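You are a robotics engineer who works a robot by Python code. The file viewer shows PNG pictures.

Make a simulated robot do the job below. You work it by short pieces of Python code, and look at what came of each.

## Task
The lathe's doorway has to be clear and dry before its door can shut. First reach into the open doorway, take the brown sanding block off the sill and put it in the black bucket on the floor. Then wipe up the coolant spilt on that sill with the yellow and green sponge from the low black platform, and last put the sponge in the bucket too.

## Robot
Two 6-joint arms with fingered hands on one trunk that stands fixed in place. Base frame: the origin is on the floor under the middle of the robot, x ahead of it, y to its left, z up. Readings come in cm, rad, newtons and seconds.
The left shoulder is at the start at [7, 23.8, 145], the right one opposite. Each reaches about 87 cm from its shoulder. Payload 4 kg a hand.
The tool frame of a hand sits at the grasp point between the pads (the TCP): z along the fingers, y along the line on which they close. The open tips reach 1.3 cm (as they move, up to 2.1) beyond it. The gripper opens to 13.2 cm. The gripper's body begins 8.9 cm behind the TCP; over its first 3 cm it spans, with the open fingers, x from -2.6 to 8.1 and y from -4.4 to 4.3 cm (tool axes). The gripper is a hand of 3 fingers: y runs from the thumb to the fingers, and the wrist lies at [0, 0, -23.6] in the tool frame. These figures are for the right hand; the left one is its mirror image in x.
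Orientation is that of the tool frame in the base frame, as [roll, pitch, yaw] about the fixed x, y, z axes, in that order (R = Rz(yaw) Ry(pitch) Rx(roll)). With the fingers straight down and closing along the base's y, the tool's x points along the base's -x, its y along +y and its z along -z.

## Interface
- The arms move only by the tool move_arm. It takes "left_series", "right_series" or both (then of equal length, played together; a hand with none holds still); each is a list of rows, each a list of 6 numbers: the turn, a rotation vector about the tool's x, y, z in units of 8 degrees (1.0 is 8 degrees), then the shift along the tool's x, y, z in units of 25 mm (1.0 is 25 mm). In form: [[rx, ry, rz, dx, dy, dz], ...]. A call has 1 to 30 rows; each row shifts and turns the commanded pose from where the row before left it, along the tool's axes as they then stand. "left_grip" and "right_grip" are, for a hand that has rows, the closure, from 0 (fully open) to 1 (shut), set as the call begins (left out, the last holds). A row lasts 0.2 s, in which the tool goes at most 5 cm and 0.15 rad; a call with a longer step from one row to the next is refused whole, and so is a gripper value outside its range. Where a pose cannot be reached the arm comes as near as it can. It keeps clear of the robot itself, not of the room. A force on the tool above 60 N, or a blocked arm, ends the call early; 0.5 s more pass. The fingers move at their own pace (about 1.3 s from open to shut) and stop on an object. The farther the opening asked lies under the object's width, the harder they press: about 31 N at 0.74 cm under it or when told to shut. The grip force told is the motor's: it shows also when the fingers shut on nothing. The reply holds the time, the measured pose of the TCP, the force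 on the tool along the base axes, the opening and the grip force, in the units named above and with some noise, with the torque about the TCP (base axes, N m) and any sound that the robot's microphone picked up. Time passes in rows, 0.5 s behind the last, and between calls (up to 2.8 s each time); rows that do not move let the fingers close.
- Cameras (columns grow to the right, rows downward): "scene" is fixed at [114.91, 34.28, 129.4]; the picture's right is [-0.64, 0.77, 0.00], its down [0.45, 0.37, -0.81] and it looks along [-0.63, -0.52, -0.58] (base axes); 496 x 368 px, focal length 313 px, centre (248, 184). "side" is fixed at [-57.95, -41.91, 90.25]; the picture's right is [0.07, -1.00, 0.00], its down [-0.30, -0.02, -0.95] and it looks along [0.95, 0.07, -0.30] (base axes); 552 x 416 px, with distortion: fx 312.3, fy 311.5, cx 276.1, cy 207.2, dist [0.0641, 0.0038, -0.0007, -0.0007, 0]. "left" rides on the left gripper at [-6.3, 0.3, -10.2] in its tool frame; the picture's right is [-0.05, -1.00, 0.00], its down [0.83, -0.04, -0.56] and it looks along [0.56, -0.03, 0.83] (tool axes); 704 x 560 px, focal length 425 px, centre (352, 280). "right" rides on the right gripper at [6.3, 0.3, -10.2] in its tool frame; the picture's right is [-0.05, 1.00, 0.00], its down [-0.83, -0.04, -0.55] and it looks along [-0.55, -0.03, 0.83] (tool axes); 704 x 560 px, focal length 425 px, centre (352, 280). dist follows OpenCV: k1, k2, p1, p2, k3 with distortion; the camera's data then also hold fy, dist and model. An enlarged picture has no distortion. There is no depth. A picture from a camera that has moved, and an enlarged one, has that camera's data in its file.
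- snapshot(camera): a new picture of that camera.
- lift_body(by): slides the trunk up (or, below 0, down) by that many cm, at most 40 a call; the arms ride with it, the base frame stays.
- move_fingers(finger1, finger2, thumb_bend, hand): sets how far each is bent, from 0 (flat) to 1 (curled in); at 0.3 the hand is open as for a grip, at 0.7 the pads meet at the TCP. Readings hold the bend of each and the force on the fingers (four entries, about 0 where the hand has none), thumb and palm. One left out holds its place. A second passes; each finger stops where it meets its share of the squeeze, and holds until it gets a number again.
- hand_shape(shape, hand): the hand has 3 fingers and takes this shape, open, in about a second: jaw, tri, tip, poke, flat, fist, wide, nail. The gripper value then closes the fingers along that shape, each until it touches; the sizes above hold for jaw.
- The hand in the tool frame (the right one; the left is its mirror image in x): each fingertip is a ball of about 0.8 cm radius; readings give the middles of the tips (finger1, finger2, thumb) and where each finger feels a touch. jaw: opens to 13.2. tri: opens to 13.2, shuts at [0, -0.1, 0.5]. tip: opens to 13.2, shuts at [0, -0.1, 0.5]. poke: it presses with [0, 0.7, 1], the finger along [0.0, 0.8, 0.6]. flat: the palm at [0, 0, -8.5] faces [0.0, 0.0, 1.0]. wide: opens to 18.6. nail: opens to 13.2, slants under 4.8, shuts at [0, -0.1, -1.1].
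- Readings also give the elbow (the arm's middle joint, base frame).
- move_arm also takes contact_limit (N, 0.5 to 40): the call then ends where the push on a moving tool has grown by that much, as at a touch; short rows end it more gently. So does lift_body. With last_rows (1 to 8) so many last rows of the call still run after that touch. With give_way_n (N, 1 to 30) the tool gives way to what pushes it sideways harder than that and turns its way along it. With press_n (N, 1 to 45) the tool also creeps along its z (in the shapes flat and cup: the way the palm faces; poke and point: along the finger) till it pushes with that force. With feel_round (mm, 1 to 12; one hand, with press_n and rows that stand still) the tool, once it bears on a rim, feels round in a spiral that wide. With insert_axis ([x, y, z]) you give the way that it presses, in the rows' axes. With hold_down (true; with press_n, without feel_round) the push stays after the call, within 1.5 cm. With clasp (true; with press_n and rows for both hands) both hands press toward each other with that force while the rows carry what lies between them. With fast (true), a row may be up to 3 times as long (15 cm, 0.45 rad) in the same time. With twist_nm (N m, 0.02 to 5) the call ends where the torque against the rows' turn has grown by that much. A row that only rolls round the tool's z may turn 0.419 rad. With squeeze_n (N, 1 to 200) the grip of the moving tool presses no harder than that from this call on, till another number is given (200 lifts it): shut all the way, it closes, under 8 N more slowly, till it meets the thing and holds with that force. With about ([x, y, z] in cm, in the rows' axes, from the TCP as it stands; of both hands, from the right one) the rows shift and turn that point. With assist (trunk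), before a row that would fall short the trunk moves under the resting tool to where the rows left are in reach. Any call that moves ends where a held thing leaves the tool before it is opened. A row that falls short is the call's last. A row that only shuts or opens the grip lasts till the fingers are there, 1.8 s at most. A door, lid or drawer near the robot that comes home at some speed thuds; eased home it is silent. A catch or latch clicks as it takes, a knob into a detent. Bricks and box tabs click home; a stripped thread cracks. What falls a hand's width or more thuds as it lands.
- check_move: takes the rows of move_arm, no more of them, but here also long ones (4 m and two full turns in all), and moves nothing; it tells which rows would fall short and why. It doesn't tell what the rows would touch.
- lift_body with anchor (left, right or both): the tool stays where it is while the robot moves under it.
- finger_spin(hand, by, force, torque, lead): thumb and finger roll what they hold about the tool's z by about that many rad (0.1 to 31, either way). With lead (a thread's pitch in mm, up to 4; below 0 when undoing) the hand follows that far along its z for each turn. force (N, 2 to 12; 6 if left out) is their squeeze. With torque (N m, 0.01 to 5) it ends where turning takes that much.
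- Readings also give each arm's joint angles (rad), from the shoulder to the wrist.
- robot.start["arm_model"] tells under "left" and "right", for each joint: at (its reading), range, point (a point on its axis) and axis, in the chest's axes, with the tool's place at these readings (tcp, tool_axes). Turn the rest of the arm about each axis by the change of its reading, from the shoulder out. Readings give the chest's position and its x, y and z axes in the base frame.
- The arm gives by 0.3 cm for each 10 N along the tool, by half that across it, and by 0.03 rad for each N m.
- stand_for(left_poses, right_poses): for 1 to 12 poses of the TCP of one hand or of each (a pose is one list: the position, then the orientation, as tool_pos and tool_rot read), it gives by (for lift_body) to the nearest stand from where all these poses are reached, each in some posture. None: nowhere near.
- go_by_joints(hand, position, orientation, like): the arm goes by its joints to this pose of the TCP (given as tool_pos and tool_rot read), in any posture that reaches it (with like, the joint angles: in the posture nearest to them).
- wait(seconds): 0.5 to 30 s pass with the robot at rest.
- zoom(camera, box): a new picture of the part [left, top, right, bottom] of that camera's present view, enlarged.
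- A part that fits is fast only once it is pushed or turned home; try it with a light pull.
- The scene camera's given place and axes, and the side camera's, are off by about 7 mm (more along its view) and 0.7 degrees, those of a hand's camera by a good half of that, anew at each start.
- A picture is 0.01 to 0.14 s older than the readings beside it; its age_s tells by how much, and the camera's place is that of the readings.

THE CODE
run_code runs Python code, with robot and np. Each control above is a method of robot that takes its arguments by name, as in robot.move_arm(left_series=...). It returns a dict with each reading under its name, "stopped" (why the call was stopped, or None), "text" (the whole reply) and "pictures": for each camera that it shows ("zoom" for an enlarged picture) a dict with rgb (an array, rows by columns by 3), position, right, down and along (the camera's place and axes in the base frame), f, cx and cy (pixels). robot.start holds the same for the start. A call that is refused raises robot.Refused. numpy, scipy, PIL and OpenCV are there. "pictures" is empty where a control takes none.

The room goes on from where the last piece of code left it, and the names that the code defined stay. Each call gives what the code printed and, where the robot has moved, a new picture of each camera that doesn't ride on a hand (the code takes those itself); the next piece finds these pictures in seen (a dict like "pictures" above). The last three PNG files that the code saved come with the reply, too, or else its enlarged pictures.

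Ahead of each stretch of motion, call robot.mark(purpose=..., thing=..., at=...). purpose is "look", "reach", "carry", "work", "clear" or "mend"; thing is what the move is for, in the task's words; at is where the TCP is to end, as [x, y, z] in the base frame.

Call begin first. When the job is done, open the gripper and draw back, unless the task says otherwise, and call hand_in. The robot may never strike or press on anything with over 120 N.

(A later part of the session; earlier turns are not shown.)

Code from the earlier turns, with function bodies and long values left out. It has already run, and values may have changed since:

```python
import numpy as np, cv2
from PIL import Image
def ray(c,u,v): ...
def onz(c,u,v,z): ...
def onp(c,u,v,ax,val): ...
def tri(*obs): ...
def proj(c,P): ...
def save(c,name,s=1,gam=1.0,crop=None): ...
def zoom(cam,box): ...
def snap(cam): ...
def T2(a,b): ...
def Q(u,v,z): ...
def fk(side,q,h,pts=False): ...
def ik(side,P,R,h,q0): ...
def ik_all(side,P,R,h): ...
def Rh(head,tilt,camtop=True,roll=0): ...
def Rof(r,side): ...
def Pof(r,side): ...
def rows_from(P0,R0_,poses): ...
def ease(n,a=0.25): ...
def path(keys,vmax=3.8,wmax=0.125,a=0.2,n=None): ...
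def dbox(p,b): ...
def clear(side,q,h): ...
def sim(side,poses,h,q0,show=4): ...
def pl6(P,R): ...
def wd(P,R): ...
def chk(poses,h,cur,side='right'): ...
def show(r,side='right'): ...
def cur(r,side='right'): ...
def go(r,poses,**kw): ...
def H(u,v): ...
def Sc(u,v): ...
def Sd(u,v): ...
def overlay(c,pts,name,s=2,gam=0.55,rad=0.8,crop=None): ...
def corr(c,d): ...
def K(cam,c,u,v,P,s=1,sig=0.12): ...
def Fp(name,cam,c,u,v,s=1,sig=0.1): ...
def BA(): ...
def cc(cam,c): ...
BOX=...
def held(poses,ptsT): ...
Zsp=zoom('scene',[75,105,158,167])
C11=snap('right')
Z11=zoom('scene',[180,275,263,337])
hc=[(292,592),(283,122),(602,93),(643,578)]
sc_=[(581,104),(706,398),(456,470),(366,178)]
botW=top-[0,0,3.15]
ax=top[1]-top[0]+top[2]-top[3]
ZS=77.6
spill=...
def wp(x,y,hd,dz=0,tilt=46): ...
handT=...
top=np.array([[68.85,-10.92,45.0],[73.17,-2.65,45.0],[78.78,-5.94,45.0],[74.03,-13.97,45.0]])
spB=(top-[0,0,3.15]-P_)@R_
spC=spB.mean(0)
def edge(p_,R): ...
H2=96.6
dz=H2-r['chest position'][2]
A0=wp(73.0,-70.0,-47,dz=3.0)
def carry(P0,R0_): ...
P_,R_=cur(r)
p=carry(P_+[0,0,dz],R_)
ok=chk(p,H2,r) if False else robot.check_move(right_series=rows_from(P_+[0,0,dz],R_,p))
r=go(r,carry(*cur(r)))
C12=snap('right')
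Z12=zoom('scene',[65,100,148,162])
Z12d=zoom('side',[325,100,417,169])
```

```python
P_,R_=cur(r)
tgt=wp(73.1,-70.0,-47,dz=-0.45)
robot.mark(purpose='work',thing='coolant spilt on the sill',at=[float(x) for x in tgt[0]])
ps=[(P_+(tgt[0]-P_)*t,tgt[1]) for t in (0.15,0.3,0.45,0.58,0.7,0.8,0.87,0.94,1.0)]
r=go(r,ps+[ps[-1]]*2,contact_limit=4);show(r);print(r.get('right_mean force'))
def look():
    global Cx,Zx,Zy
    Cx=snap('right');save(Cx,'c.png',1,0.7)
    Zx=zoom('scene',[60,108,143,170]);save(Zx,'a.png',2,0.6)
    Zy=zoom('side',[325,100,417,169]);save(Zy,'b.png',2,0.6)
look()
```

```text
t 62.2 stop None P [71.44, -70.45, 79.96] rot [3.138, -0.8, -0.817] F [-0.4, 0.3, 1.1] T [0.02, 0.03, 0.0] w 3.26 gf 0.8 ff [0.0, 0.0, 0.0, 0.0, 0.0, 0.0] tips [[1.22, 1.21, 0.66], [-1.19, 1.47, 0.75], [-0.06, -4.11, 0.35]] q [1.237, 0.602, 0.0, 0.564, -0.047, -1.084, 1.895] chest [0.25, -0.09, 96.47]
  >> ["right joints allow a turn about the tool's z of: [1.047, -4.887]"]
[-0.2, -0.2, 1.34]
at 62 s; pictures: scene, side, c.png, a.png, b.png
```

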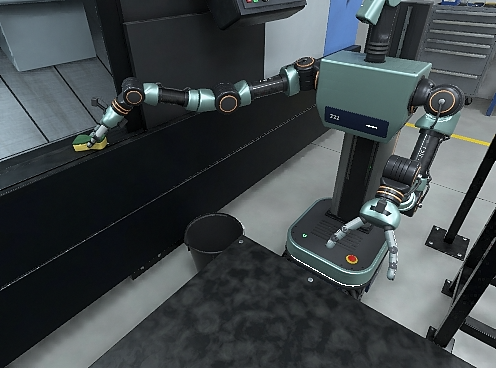

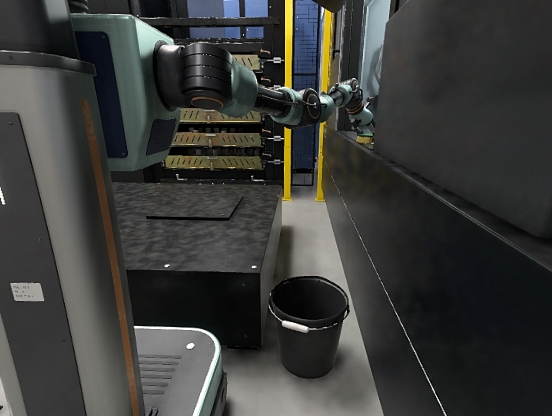

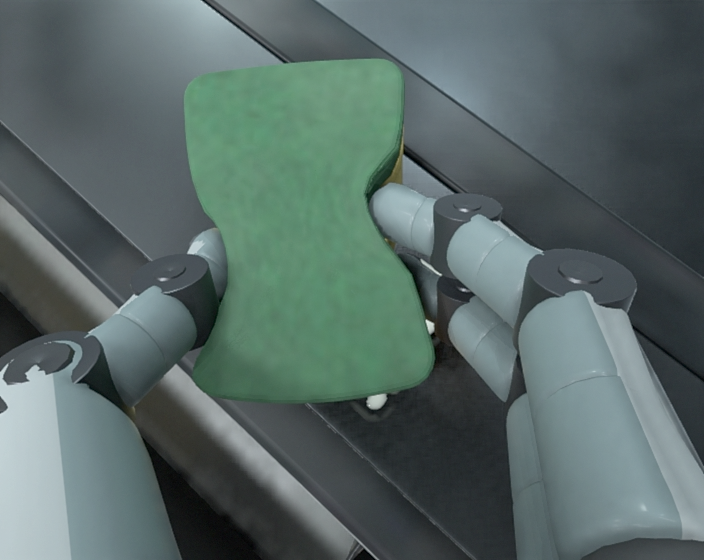

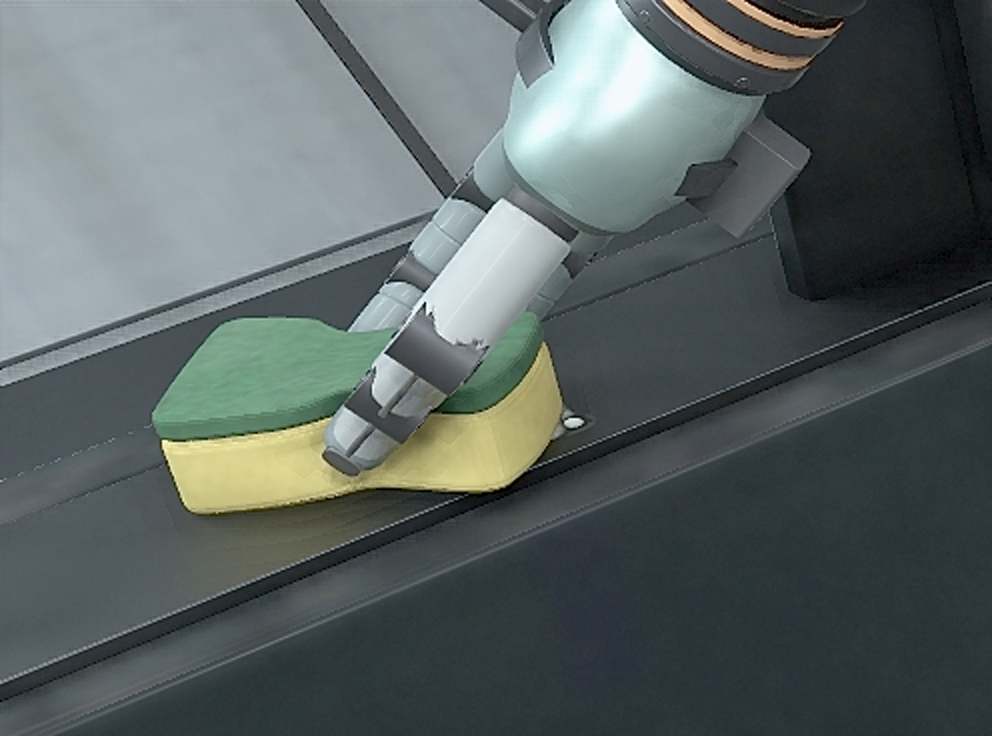

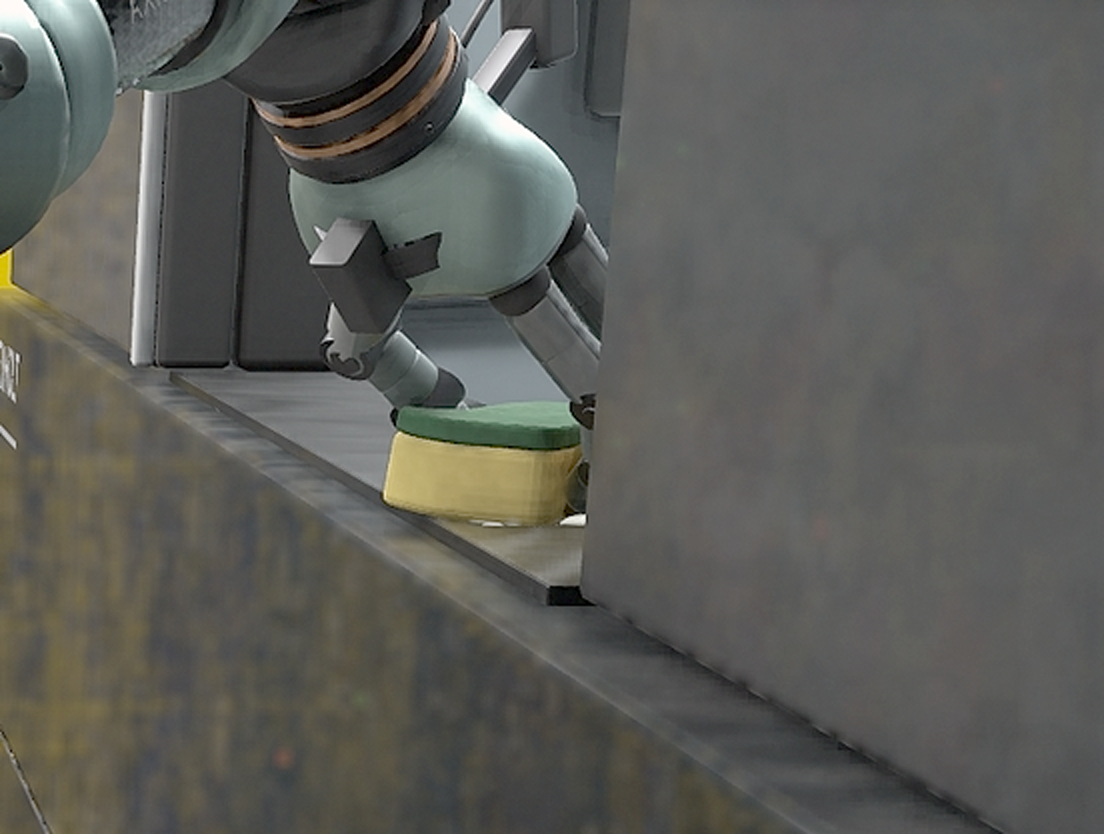

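```python
def wp(x,y,hd,dz=0,tilt=46,roll=-4):
    R=Rh(hd,tilt,True,roll);return (np.array([x,y,ZS+dz])-R@spC,R)
def rep(ps):
    hj=[];fz=[];w=[]
    for p_,R in ps:
        W=p_+handT[:,:3]@R.T;hj.append((dbox(W,BOX['jamb'])-handT[:,3]).min());fz.append(W[1,2]-ZS-0.8);w.append(wd(p_,R)[0])
    print(len(ps),'rows; jamb',np.min(hj).round(1),'finger over sill',np.min(fz).round(2),'wrist',max(w))
DZ=-0.65
def stroke(pts,step=0.5):
    out=[]
    for a_,b_ in zip(pts[:-1],pts[1:]):
        a_,b_=np.array(a_,float),np.array(b_,float);n=max(2,int(np.ceil(max(np.linalg.norm(b_[:2]-a_[:2])/step,abs(b_[2]-a_[2])/2.5))))
        for t in (np.arange(n)+1)/n:
            v=a_+(b_-a_)*t;out.append(wp(*v,dz=DZ))
    return out
ps=[wp(73.1,-70.0,-47,dz=-0.55,roll=-2),wp(73.1,-70,-47,dz=DZ)]+stroke([(73.1,-70,-47),(68.6,-70.2,-64),(68.4,-69.0,-64),(73.0,-69.2,-46),(73.1,-70,-47)])
rep(ps);sim('right',ps,96.5,r['right_joint angles'],6)
robot.mark(purpose='work',thing='coolant spilt on the sill',at=[float(x) for x in ps[-1][0]])
r=go(r,ps,contact_limit=10);show(r)
look()
```

```text
27 rows; jamb 1.1 finger over sill 0.17 wrist 63.2
27 rows err 0.0 q [ 1.28  0.57  0.    0.48 -0.14 -1.06  1.89] maxstep 0.06 [('hand-jamb', 3.0), ('hand-lathe', 4.3), ('cam-jamb', 4.7), ('fore-jamb', 6.2), ('fore-wall', 6.8), ('hand-wall', 7.5)]
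t 68.1 stop None P [71.55, -70.01, 79.76] rot [3.052, -0.804, -0.751] F [-0.3, 0.9, 3.7] T [0.08, -0.02, 0.05] w 3.3 gf 2.2 ff [0.0, 0.6, 0.0, 0.0, 0.0, 0.0] tips [[1.22, 1.24, 0.61], [-1.25, 1.34, 0.5], [-0.05, -4.12, 0.41]] q [1.241, 0.581, 0.0, 0.555, -0.113, -1.087, 1.888] chest [0.31, -0.02, 96.46]
  >> ["right joints allow a turn about the tool's z of: [1.047, -4.887]"]
at 68 s; pictures: scene, side, c.png, a.png, b.png
```

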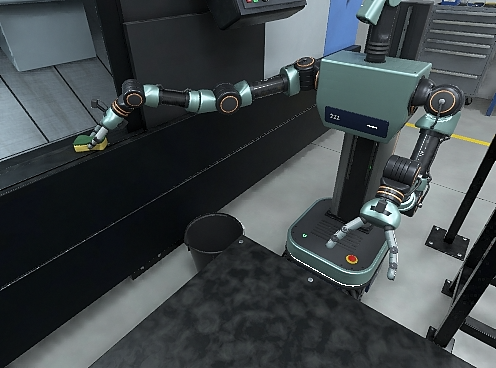

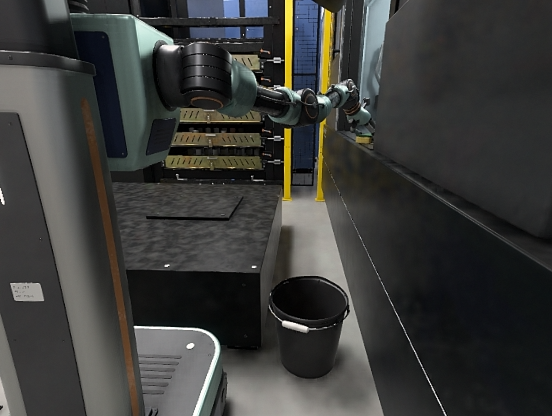

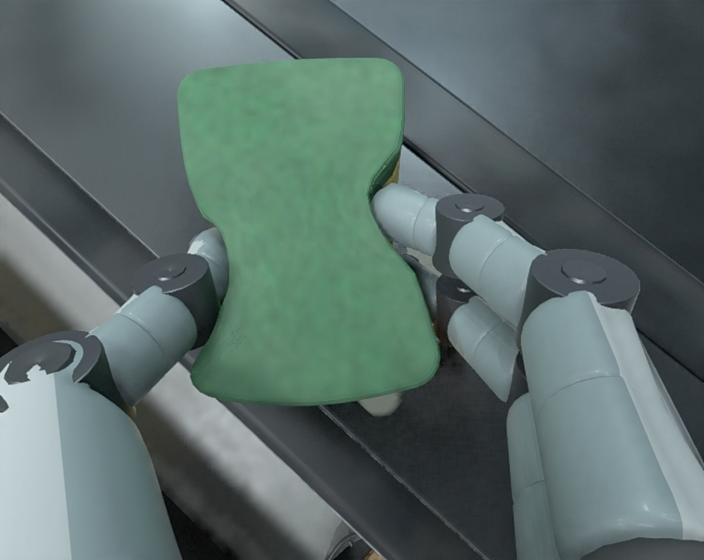

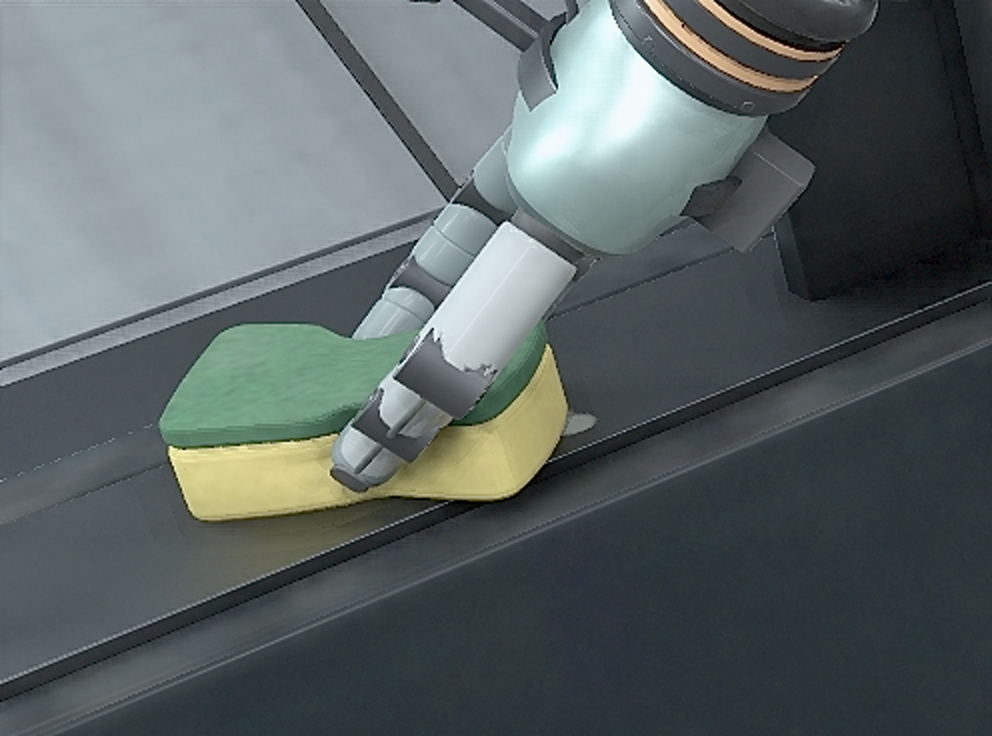

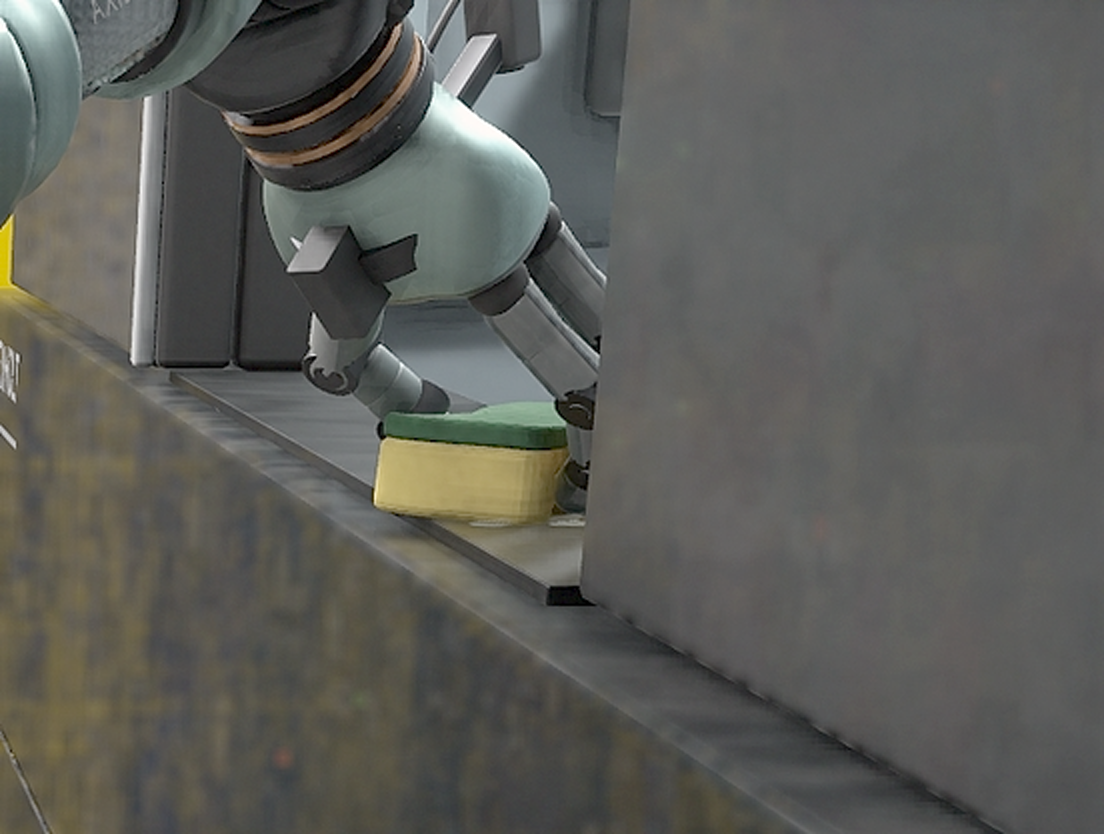

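```python
def ev(x,y,hd):
    p_,R=wp(x,y,hd,dz=DZ);W=p_+handT[:,:3]@R.T
    return (dbox(W,BOX['jamb'])-handT[:,3]).min(),np.hypot(*((p_-23.6*R[:,2])[:2]-[7.2,-23.8]))
for y in (-68,-69,-70,-71,-72):
    line=[]
    for x in (66,67,68,69,70,71,72,73,74):
        best=[(ev(x,y,h)[0],h) for h in range(-86,-28,2) if ev(x,y,h)[1]<63.1]
        line.append('%d:%4.1f@%d'%(x,*max(best)) if best else '%d: none'%x)
    print(y,' '.join(line))
gx,gy=np.meshgrid(np.arange(67.5,75.6,1),np.arange(-67,-73.1,-1));GP=np.c_[gx.ravel(),gy.ravel(),np.full(gx.size,ZS)]
def cover(ps):
    tot=np.zeros(len(GP));prev=None
    for p_,R in ps:
        c_=p_+R@spC;h_=R@(spB[1]-spB[0]+spB[2]-spB[3]);h_[2]=0;h_/=np.linalg.norm(h_);l_=np.array([-h_[1],h_[0],0])
        uv=np.c_[(GP-c_)@h_,(GP-c_)@l_];ins=(abs(uv[:,0])<4.3)&(abs(uv[:,1])<2.5)
        if prev is not None: tot+=ins*np.linalg.norm(uv-prev,axis=1)
        prev=uv
    print(np.round(tot.reshape(gx.shape)).astype(int))
cover(ps)
print(onz(cc('scene',Zx),595/2,420/2,ZS),onz(cc('right',Cx),380,410,ZS),onz(cc('right',Cx),425,262,ZS))
```

```text
-68 66: 1.9@-86 67: 2.6@-82 68: 2.9@-78 69: 3.2@-74 70: 3.8@-70 71: 4.4@-66 72: 4.9@-62 73: 5.5@-56 74: 6.3@-50
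-69 66: 1.4@-84 67: 1.7@-80 68: 2.0@-76 69: 2.6@-72 70: 3.2@-68 71: 3.8@-64 72: 4.4@-58 73: 5.2@-52 74: 5.3@-44
-70 66: 0.5@-82 67: 0.8@-78 68: 1.4@-74 69: 2.1@-70 70: 2.6@-66 71: 3.4@-62 72: 4.2@-56 73: 4.4@-48 74: none
-71 66:-0.4@-80 67: 0.4@-76 68: 0.9@-72 69: 1.5@-68 70: 2.4@-64 71: 3.2@-58 72: 3.6@-52 73: 2.3@-38 74: none
-72 66:-0.5@-78 67:-0.2@-74 68: 0.6@-70 69: 1.4@-66 70: 2.3@-60 71: 2.5@-54 72: 1.9@-44 73: none 74: none
[[ 5  7  8  8  5  3  2  0  0]
 [ 7  9 10  9  7  5  3  2  0]
 [ 6  9 11 11  9  7  5  4  2]
 [ 5  7 10 11 11  8  7  5  3]
 [ 3  6  8 10 12 10  8  7  5]
 [ 2  4  6  9 11 11  9  6  4]
 [ 1  3  6  7  8  8  6  4  1]]
[ 67.86 -67.42  77.6 ] [ 67.97 -67.2   77.6 ] [ 69.93 -71.85  77.6 ]
at 68 s; pictures: none, as the robot has not moved
```

```python
LOOP=[(73.1,-70,-47),(71.8,-71.4,-49),(68.3,-71.1,-70),(66.8,-69,-78),(67.2,-67.8,-75),(73.6,-68.1,-48),(73.1,-70,-47)]
DZ=-0.62
ps2=stroke(LOOP+LOOP[1:4],step=1.1) if False else None
def stroke(pts,step=0.5,dang=4):
    out=[]
    for a_,b_ in zip(pts[:-1],pts[1:]):
        a_,b_=np.array(a_,float),np.array(b_,float);n=max(1,int(np.ceil(max(np.linalg.norm(b_[:2]-a_[:2])/step,abs(b_[2]-a_[2])/dang))))
        for t in (np.arange(n)+1)/n: out.append(wp(*(a_+(b_-a_)*t),dz=DZ))
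    return out
ps2=stroke(LOOP+LOOP[1:5],step=1.3,dang=6);rep(ps2);cover(ps+ps2);sim('right',ps2,96.5,r['right_joint angles'],4)
assert len(ps2)<=30
robot.mark(purpose='work',thing='coolant spilt on the sill',at=[float(x) for x in ps2[-1][0]])
cmd=ps[-1]
r=robot.move_arm(right_series=rows_from(*cmd,ps2),contact_limit=10);show(r);print(ps2[-1][0])
look()
```

```text
25 rows; jamb 1.0 finger over sill 0.2 wrist 63.2
[[17 21 21 20 14  9  6  3  1]
 [21 25 31 24 19 14  9  6  2]
 [21 28 30 26 24 18 13 10  6]
 [23 28 31 27 25 22 18 13  8]
 [18 24 30 28 28 24 20 16 12]
 [16 19 24 24 22 23 18 16 12]
 [11 15 17 20 20 18 16 12  6]]
25 rows err 0.0 q [ 1.16  0.49  0.    0.74 -0.45 -1.45  2.39] maxstep 0.11 [('hand-jamb', 2.6), ('hand-lathe', 4.4), ('cam-jamb', 4.6), ('fore-jamb', 5.7)]
t 79.3 stop None P [65.66, -67.19, 79.95] rot [3.046, -0.807, -1.243] F [-1.1, -0.1, 1.1] T [0.02, -0.06, -0.03] w 3.25 gf 0.6 ff [0.1, 0.0, 0.0, 0.1, 0.0, 0.0] tips [[1.19, 1.28, 0.71], [-1.13, 1.41, 0.7], [0.03, -4.11, 0.39]] q [1.136, 0.49, 0.0, 0.782, -0.447, -1.466, 2.388] chest [0.33, -0.05, 96.45]
  >> ["right joints allow a turn about the tool's z of: [0.524, -5.411]"]
[ 65.63 -67.27  79.84]
at 79 s; pictures: scene, side, c.png, a.png, b.png
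```

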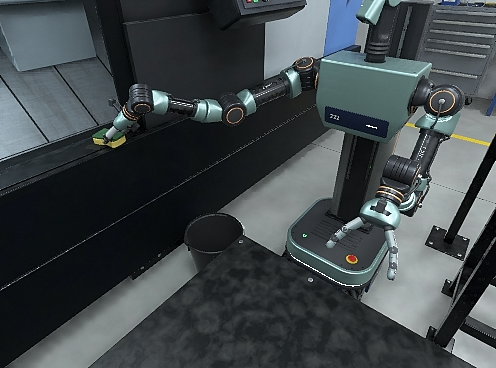

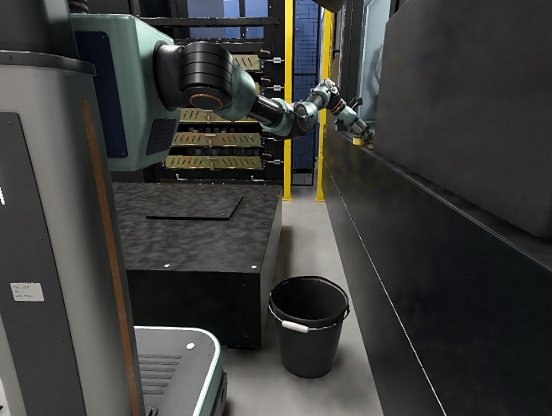

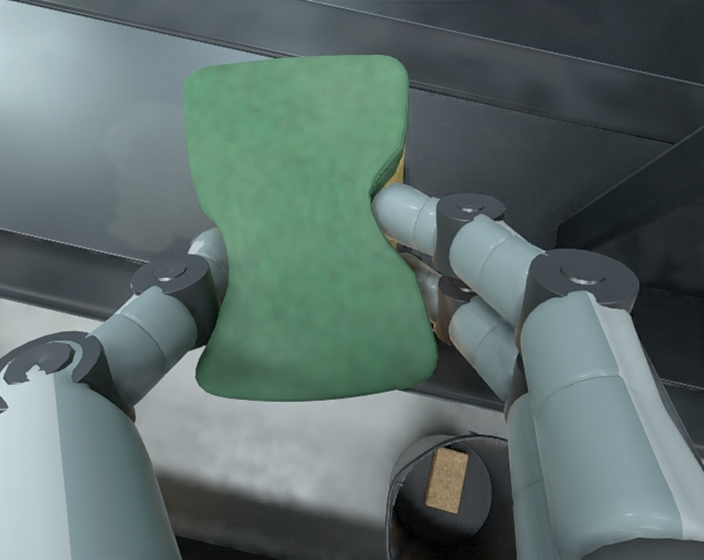

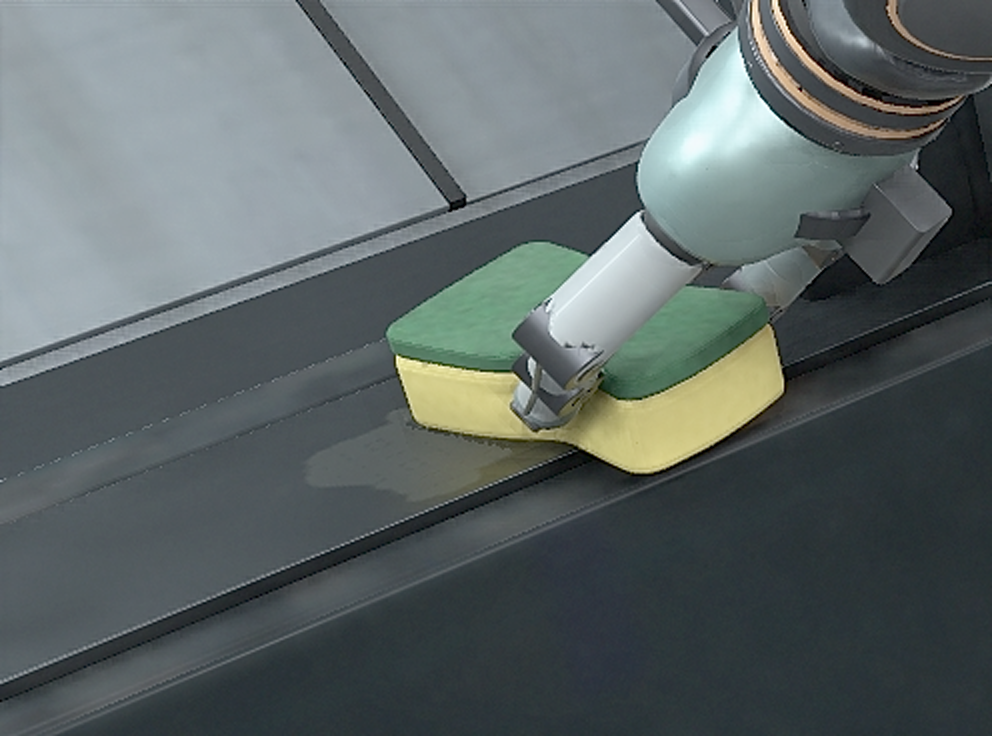

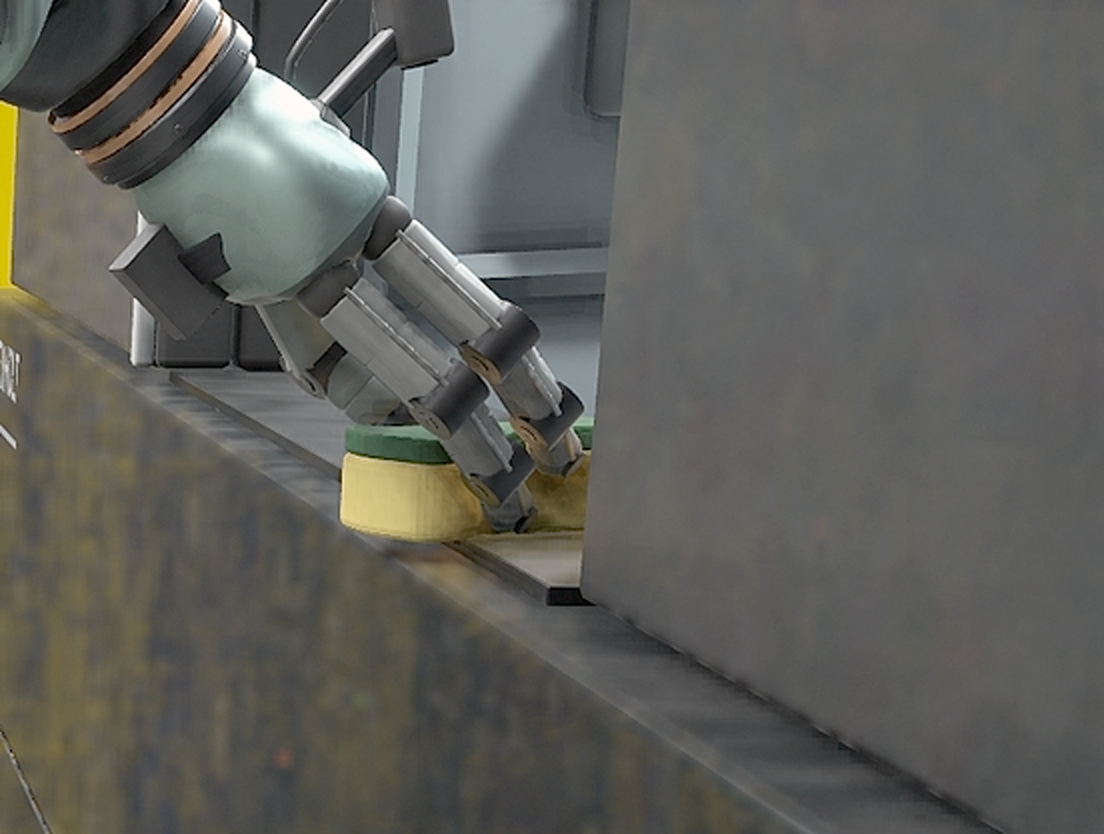

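```python
def ortho(c,x0=62,x1=80,y0=-77,y1=-63,s=40):
    xs=np.arange(x0,x1,1/s);ys=np.arange(y0,y1,1/s);XX,YY=np.meshgrid(xs[::-1],ys)
    q=np.stack([XX,YY,np.full_like(XX,ZS)],-1)-c['position'];d=q@c['along']
    u=(c['cx']+c['f']*(q@c['right'])/d).astype(np.float32);v=(c['cy']+c['f']*(q@c['down'])/d).astype(np.float32)
    return cv2.remap(c['rgb'],u,v,cv2.INTER_LINEAR)
def avgzoom(n=4):
    zs_=[zoom('scene',[60,108,143,170]) for _ in range(n)];z=dict(zs_[0]);z['rgb']=np.mean([k['rgb'] for k in zs_],0).astype(np.float32);return z
def val(o,x,y,s=40): 
    i,j=int((y+77)*s),int((80-x)*s);return round(float(o[i-8:i+8,j-8:j+8].mean()),1)
def film(name):
    z=avgzoom();o=ortho(cc('scene',z))
    for y in (-72,-71,-70,-69,-68,-67): print(y,[val(o,x,y) for x in (78,76.5,75.5,74.5,73.5,72.5,71.5,70.5,69.5,68.5,67,65.5)])
    Image.fromarray(np.clip((o-15)*4,0,255).astype(np.uint8)).save(name);return o
o1=film('a.png')
o0=ortho(cc('scene',Zsp));print('before',[val(o0,x,-70) for x in (78,76.5,75.5,74.5,73.5,72.5,71.5,70.5,69.5,68.5,67,65.5)])
Image.fromarray(np.clip((o0.astype(float)-15)*4,0,255).astype(np.uint8)).save('b.png')
save(zoom('right',[40,60,300,290]),'c.png',1,1.0)
```

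```text
-72 [42.8, 41.4, 40.7, 45.3, 51.0, 49.5, 47.7, 140.4, 154.1, 140.5, 52.4, 132.7]
-71 [41.7, 42.2, 42.1, 51.8, 51.4, 49.5, 40.7, 135.9, 152.5, 131.7, 33.6, 75.7]
-70 [42.5, 42.1, 41.5, 51.2, 51.0, 50.6, 49.4, 129.8, 137.0, 65.1, 52.5, 49.8]
-69 [42.9, 40.3, 38.6, 39.7, 51.7, 52.4, 50.6, 51.4, 117.9, 57.4, 29.0, 45.1]
-68 [42.5, 39.3, 38.0, 38.0, 52.1, 54.1, 52.6, 35.6, 97.4, 40.1, 78.5, 50.5]
-67 [42.5, 38.3, 38.0, 39.6, 53.0, 55.7, 44.3, 34.0, 15.3, 85.2, 128.1, 129.8]
before [43.0, 42.0, 40.9, 57.5, 200.0, 209.2, 212.2, 210.5, 205.0, 111.1, 36.9, 36.4]
at 79 s; pictures: a.png, b.png, c.png
```

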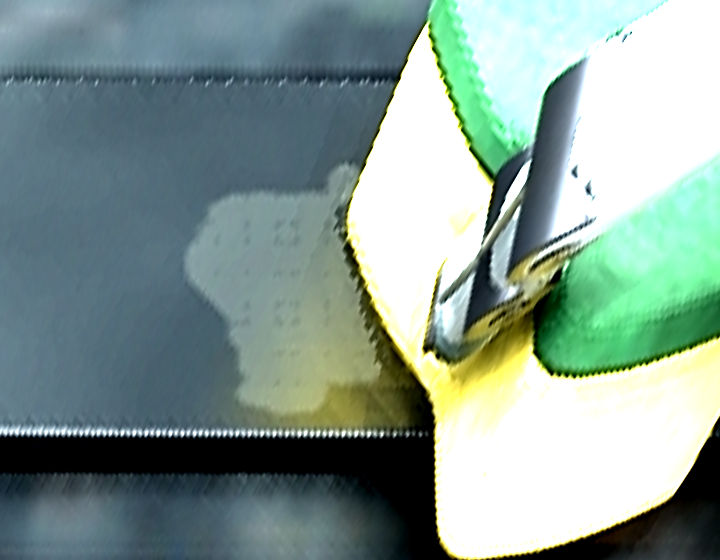

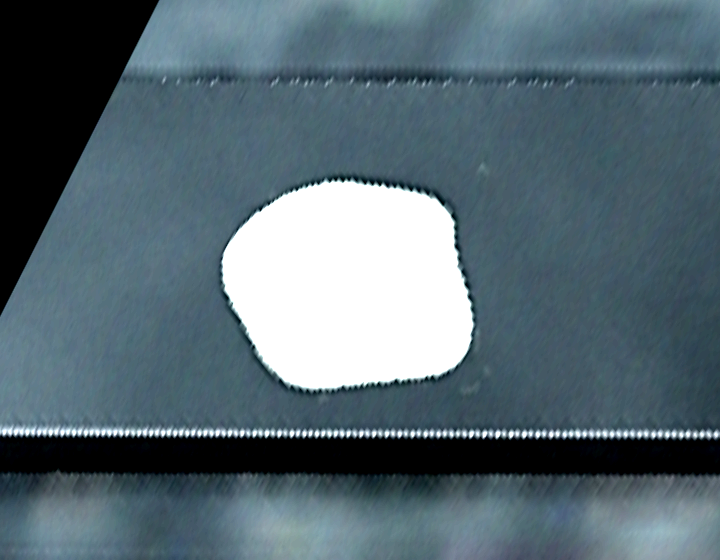

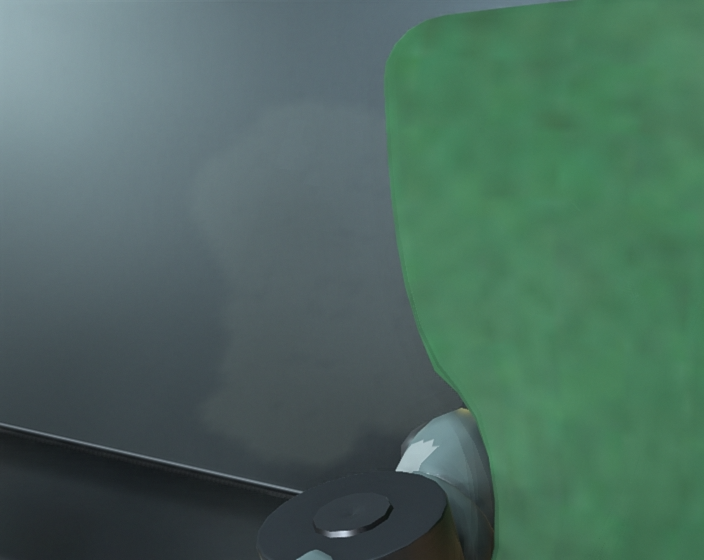

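```python
def stroke2(pts,step=1.3,dang=6,dz=-1.0,roll=-9):
    out=[]
    for a_,b_ in zip(pts[:-1],pts[1:]):
        a_,b_=np.array(a_,float),np.array(b_,float);n=max(1,int(np.ceil(max(np.linalg.norm(b_[:2]-a_[:2])/step,abs(b_[2]-a_[2])/dang))))
        for t in (np.arange(n)+1)/n: out.append(wp(*(a_+(b_-a_)*t),dz=dz,roll=roll))
    return out
L3=[(67.2,-67.8,-75),(73.4,-68.1,-46),(73.1,-70,-45),(71.8,-71.2,-47),(68.3,-71.1,-68),(66.8,-69,-76),(67.2,-67.8,-75)]
ps3=[wp(67.6,-67.8,-73,dz=-0.8,roll=-6.5)]+stroke2([(67.6,-67.8,-73)]+L3[1:]);rep(ps3)
print('tips over sill',[(ps3[3][0]+ps3[3][1]@np.array(t))[2]-ZS-0.8 for t in r['right_fingertips']])
sim('right',ps3,96.5,r['right_joint angles'],4)
robot.mark(purpose='work',thing='coolant spilt on the sill',at=[float(x) for x in ps3[-1][0]])
r=robot.move_arm(right_series=rows_from(*ps2[-1],ps3),contact_limit=14);show(r);print(ps3[-1][0])
look();o2=film('b.png')
```

```text
17 rows; jamb 1.3 finger over sill 0.08 wrist 63.5
tips over sill [np.float64(1.7327916745330298), np.float64(0.11166741648864043), np.float64(0.2850029202741211)]
17 rows err 0.0 q [ 1.25  0.45  0.    0.57 -0.56 -1.42  2.38] maxstep 0.11 [('hand-jamb', 3.3), ('hand-lathe', 4.0), ('cam-jamb', 5.7), ('fore-jamb', 6.7)]
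t 86.8 stop None P [65.87, -67.35, 79.69] rot [2.921, -0.797, -1.161] F [-0.1, -1.2, 3.1] T [-0.03, -0.05, -0.06] w 3.29 gf 0.5 ff [0.1, 0.0, 0.1, 0.1, 0.0, 0.0] tips [[1.19, 1.28, 0.71], [-1.13, 1.41, 0.7], [0.03, -4.11, 0.39]] q [1.23, 0.456, 0.0, 0.602, -0.553, -1.429, 2.379] chest [0.32, -0.04, 96.45]
  >> ["right joints allow a turn about the tool's z of: [0.524, -5.236]"]
[ 65.88 -67.21  79.57]
-72 [43.0, 41.4, 40.7, 41.5, 42.5, 40.2, 56.6, 134.2, 135.7, 92.0, 132.8, 147.9]
-71 [42.2, 42.1, 41.9, 43.4, 42.0, 40.7, 32.5, 128.7, 137.1, 27.2, 109.3, 113.0]
-70 [43.0, 41.9, 41.1, 42.1, 41.9, 41.3, 36.9, 121.3, 121.4, 49.8, 124.1, 74.0]
-69 [42.9, 40.2, 38.5, 38.9, 43.3, 44.9, 40.8, 60.7, 99.0, 41.7, 30.4, 57.3]
-68 [42.9, 39.1, 38.0, 38.7, 43.9, 46.0, 42.3, 30.2, 61.7, 32.2, 21.2, 43.4]
-67 [42.7, 38.5, 38.2, 40.2, 45.6, 47.3, 40.4, 29.2, 21.0, 28.8, 41.8, 114.1]
at 87 s; pictures: scene, side, c.png, a.png, b.png
```

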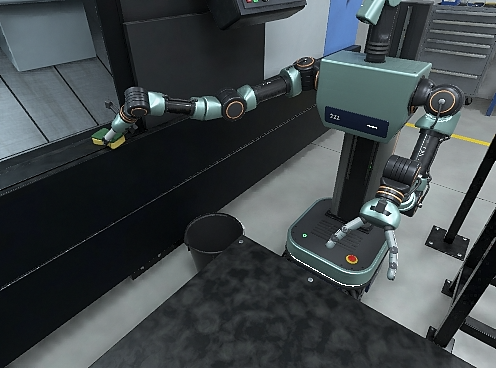

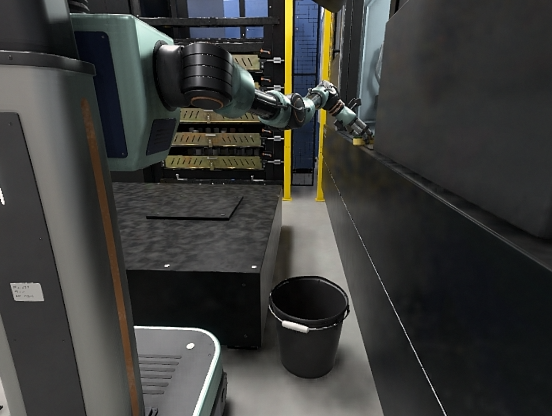

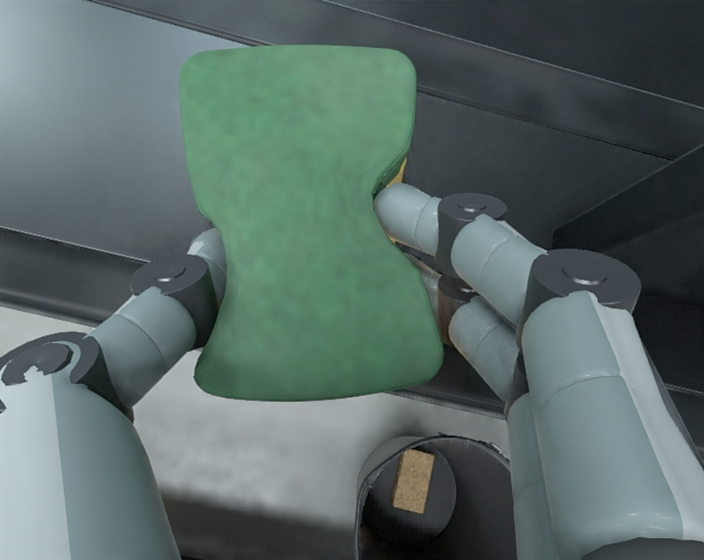

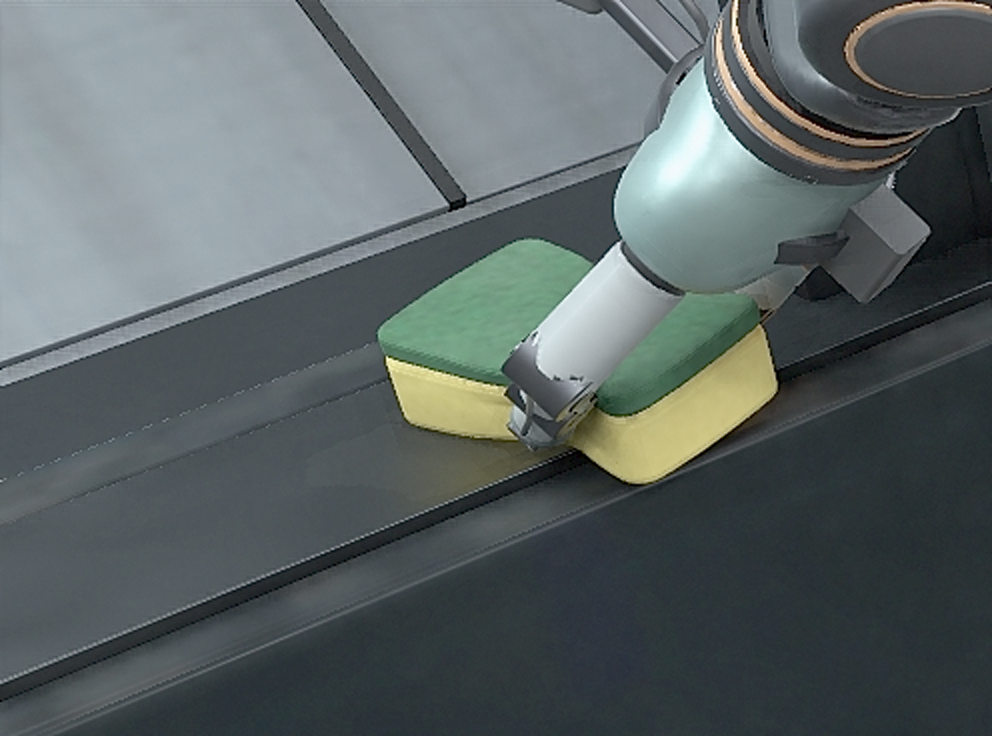

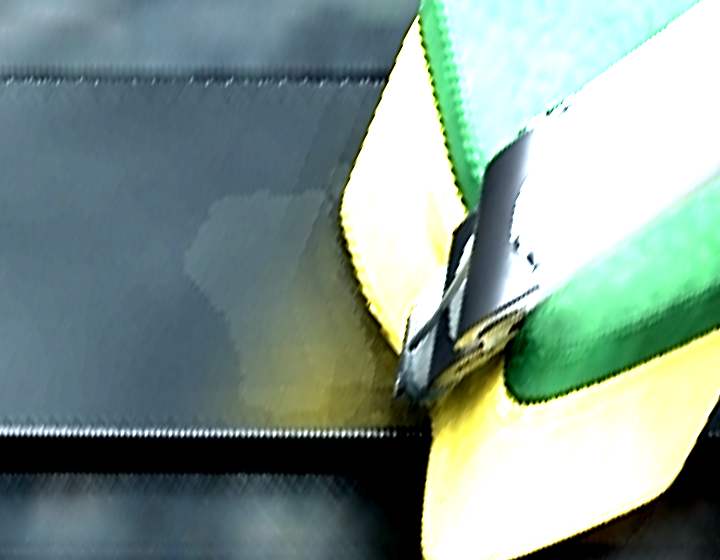

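```python
P0,R0_=cur(r)
OUT=(np.array([65.5,-53,83.]),Rh(-62,46))
p=path([(P0,R0_),(P0+[0.3,0.5,2.5],Rh(-74,46,True,-7)),(P0+[0.3,6,4.2],Rh(-69,46,True,-3)),OUT],vmax=2.6,wmax=0.08)
sim('right',p,96.5,r['right_joint angles'],4);print(held(p,spB));rep(p)
robot.mark(purpose='carry',thing='yellow and green sponge',at=[40.5,-46.3,9.5])
r=go(r,p);show(r)
look();o3=film('b.png')
```

```text
8 rows err 0.0 q [ 0.9   0.36  0.    1.4  -0.36 -1.75  2.25] maxstep 0.18 [('hand-lathe', 5.7), ('hand-jamb', 6.2), ('cam-jamb', 6.8), ('hand-wall', 9.9)]
{'lathe': array([0. , 1.8, 2.8, 3.3, 3.4, 3.4, 4. , 4.7]), 'jamb': array([ 6.5,  7.1,  7.2,  7.8,  8.9, 10.4, 12.1, 13. ])}
8 rows; jamb 2.7 finger over sill 1.46 wrist 62.6
t 89.4 stop None P [65.4, -52.91, 82.81] rot [3.135, -0.794, -1.074] F [-0.4, -0.5, 0.8] T [0.01, 0.02, 0.0] w 3.31 gf 0.5 ff [0.0, 0.0, 0.0, 0.0, 0.0, 0.0] tips [[1.19, 1.28, 0.71], [-1.13, 1.41, 0.7], [0.03, -4.11, 0.39]] q [0.899, 0.365, 0.0, 1.41, -0.354, -1.766, 2.25] chest [0.35, -0.05, 96.45]
  >> ["right joints allow a turn about the tool's z of: [0.698, -5.236]"]
-72 [42.8, 41.2, 40.7, 41.6, 42.6, 41.9, 39.4, 37.0, 50.0, 48.9, 37.6, 36.6]
-71 [42.0, 42.0, 41.9, 43.4, 41.9, 41.6, 39.6, 37.9, 37.0, 47.9, 36.7, 37.1]
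-70 [43.2, 42.0, 41.3, 42.0, 41.2, 41.6, 41.9, 38.7, 37.3, 38.1, 36.6, 36.2]
-69 [42.9, 40.6, 38.9, 38.4, 41.6, 42.1, 41.7, 37.5, 36.9, 37.1, 36.6, 36.3]
-68 [43.1, 39.8, 38.3, 37.9, 41.1, 41.0, 40.0, 36.2, 35.5, 35.3, 35.9, 66.5]
-67 [43.0, 38.9, 38.0, 37.9, 40.9, 40.1, 35.2, 34.9, 34.5, 33.7, 34.0, 99.1]
at 89 s; pictures: scene, side, c.png, a.png, b.png
```

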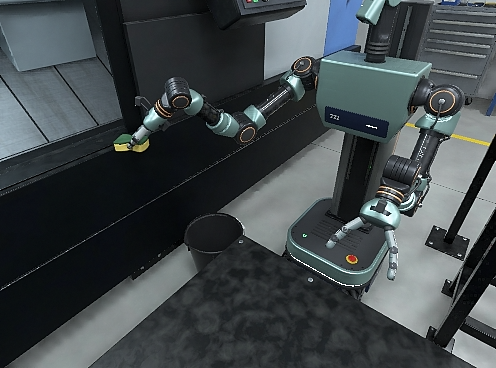

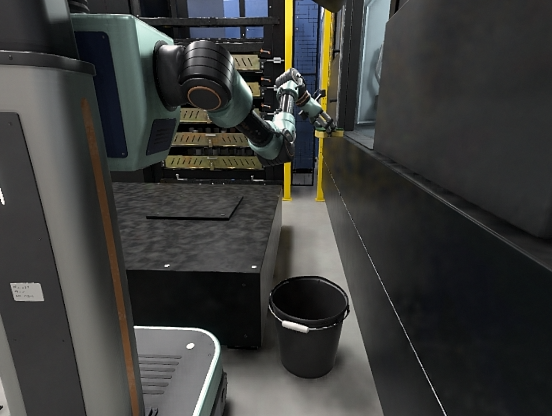

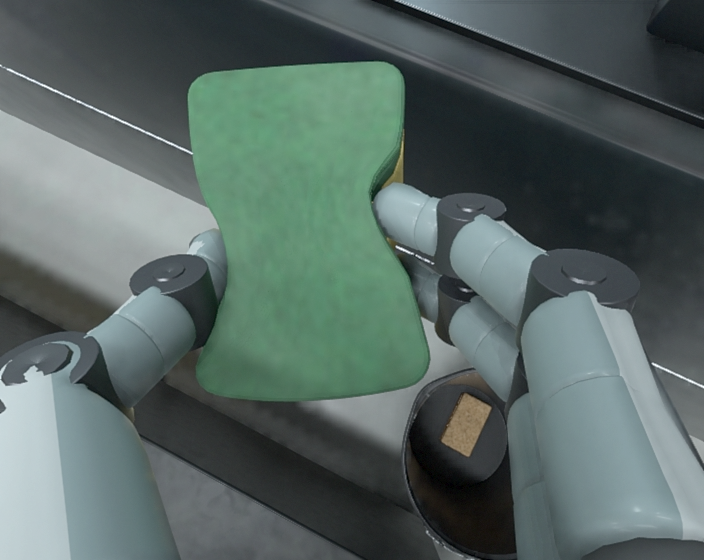

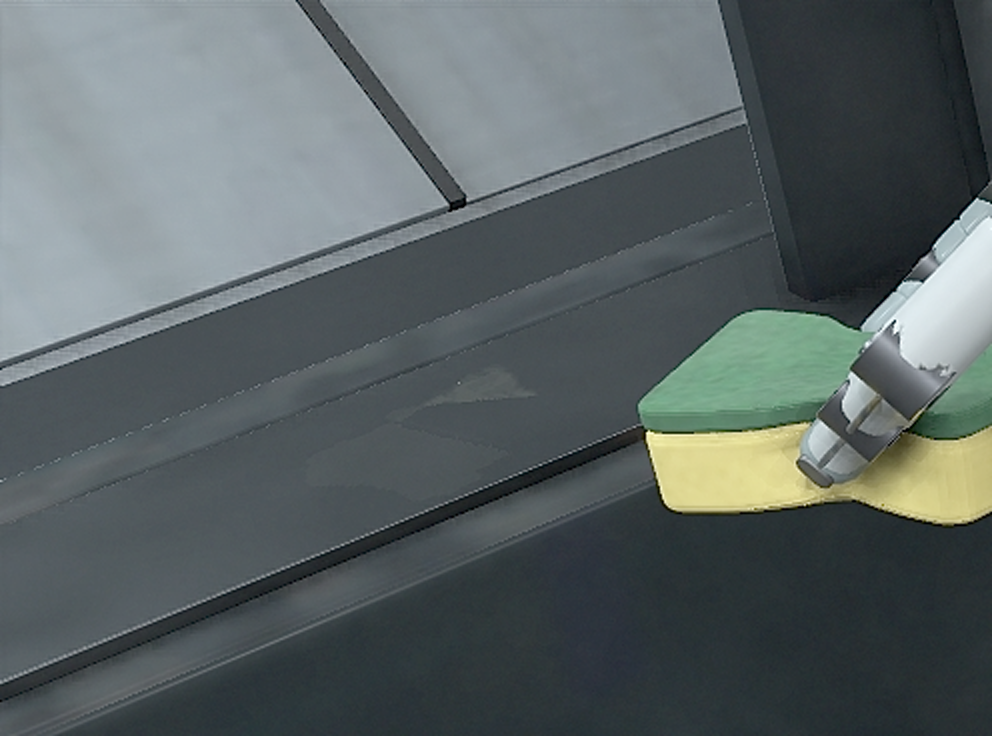

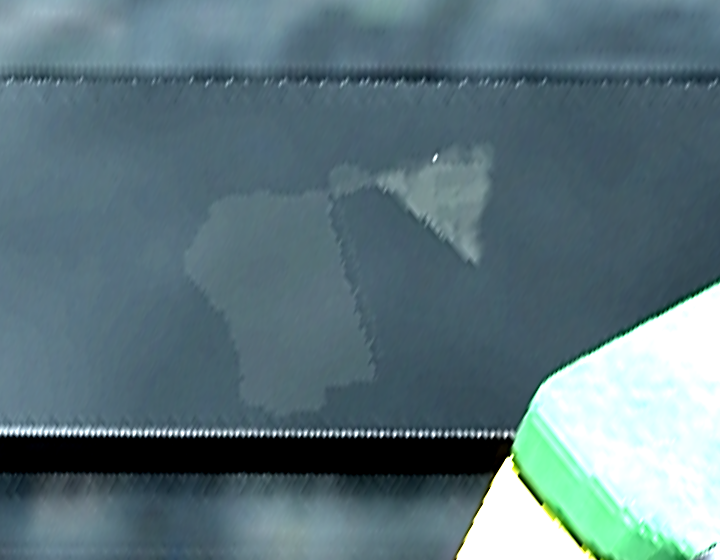

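```python
P0,R0_=cur(r)
kw=dict(dz=-0.85,roll=-6)
T0=wp(68.4,-71.2,-70,**kw)
pin=path([(P0,R0_),wp(68.3,-66,-68,dz=2.8,roll=-3),wp(68.4,-70.6,-70,dz=1.3,roll=-5),wp(68.4,-71.2,-70,dz=-0.1,roll=-6)],vmax=2.4,wmax=0.08,a=0.25)
rep(pin);print(held(pin,spB));sim('right',pin,96.5,r['right_joint angles'],4)
w1=[wp(68.4,-71.2,-70,dz=-0.5,roll=-6),T0]+stroke2([(68.4,-71.2,-70),(68.0,-71.0,-71),(68.6,-71.5,-68),(70.3,-71.5,-59)],step=0.16,dang=1,**kw)
rep(w1);sim('right',w1,96.5,r['right_joint angles'] if False else [1.2,0.55,0,0.6,-0.3,-1.3,2.3],4)
robot.mark(purpose='work',thing='coolant spilt on the sill',at=[float(x) for x in w1[-1][0]])
r=go(r,pin);show(r)
assert r['stopped'] is None
r=robot.move_arm(right_series=rows_from(*cur(r),w1),contact_limit=14);show(r);print(w1[-1][0])
look()
```

```text
10 rows; jamb 1.2 finger over sill 0.83 wrist 63.4
{'lathe': array([4. , 2.9, 2.8, 2.7, 2.7, 2.7, 2.5, 1.6, 0.5, 0. ]), 'jamb': array([12.4, 11.1,  9.7,  8.6,  8.1,  8.1,  6.8,  5.4,  5. ,  4.9])}
10 rows err 0.0 q [ 1.34  0.51  0.    0.42 -0.49 -1.24  2.31] maxstep 0.19 [('hand-jamb', 3.3), ('hand-lathe', 4.9), ('cam-jamb', 5.1), ('upper-panel', 8.3)]
21 rows; jamb 1.0 finger over sill 0.08 wrist 63.4
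21 rows err 0.0 q [ 1.29  0.55  0.    0.48 -0.34 -1.15  2.11] maxstep 0.19 [('hand-jamb', 3.0), ('hand-lathe', 4.2), ('cam-jamb', 4.9), ('fore-jamb', 8.0)]
t 92.3 stop None P [66.91, -70.92, 80.53] rot [3.003, -0.803, -1.118] F [-0.2, 0.2, 0.3] T [-0.01, 0.01, 0.0] w 3.31 gf 0.5 ff [0.1, 0.0, 0.0, 0.0, 0.0, 0.0] tips [[1.19, 1.28, 0.71], [-1.13, 1.41, 0.7], [0.03, -4.11, 0.39]] q [1.299, 0.522, 0.0, 0.492, -0.463, -1.267, 2.295] chest [0.3, -0.05, 96.48]
  >> ["right joints allow a turn about the tool's z of: [0.698, -5.236]"]
t 97.0 stop None P [68.77, -71.23, 79.8] rot [2.992, -0.794, -0.921] F [-1.8, 0.3, 3.1] T [0.0, -0.04, -0.01] w 3.29 gf 0.1 ff [0.1, 0.8, 0.1, 0.0, 0.0, 0.0] tips [[1.19, 1.28, 0.71], [-1.13, 1.41, 0.7], [0.03, -4.11, 0.39]] q [1.274, 0.552, 0.0, 0.508, -0.325, -1.171, 2.103] chest [0.31, -0.06, 96.44]
  >> ["right joints allow a turn about the tool's z of: [0.873, -5.061]"]
[ 68.73 -71.38  79.66]
at 97 s; pictures: scene, side, c.png, a.png, b.png
```

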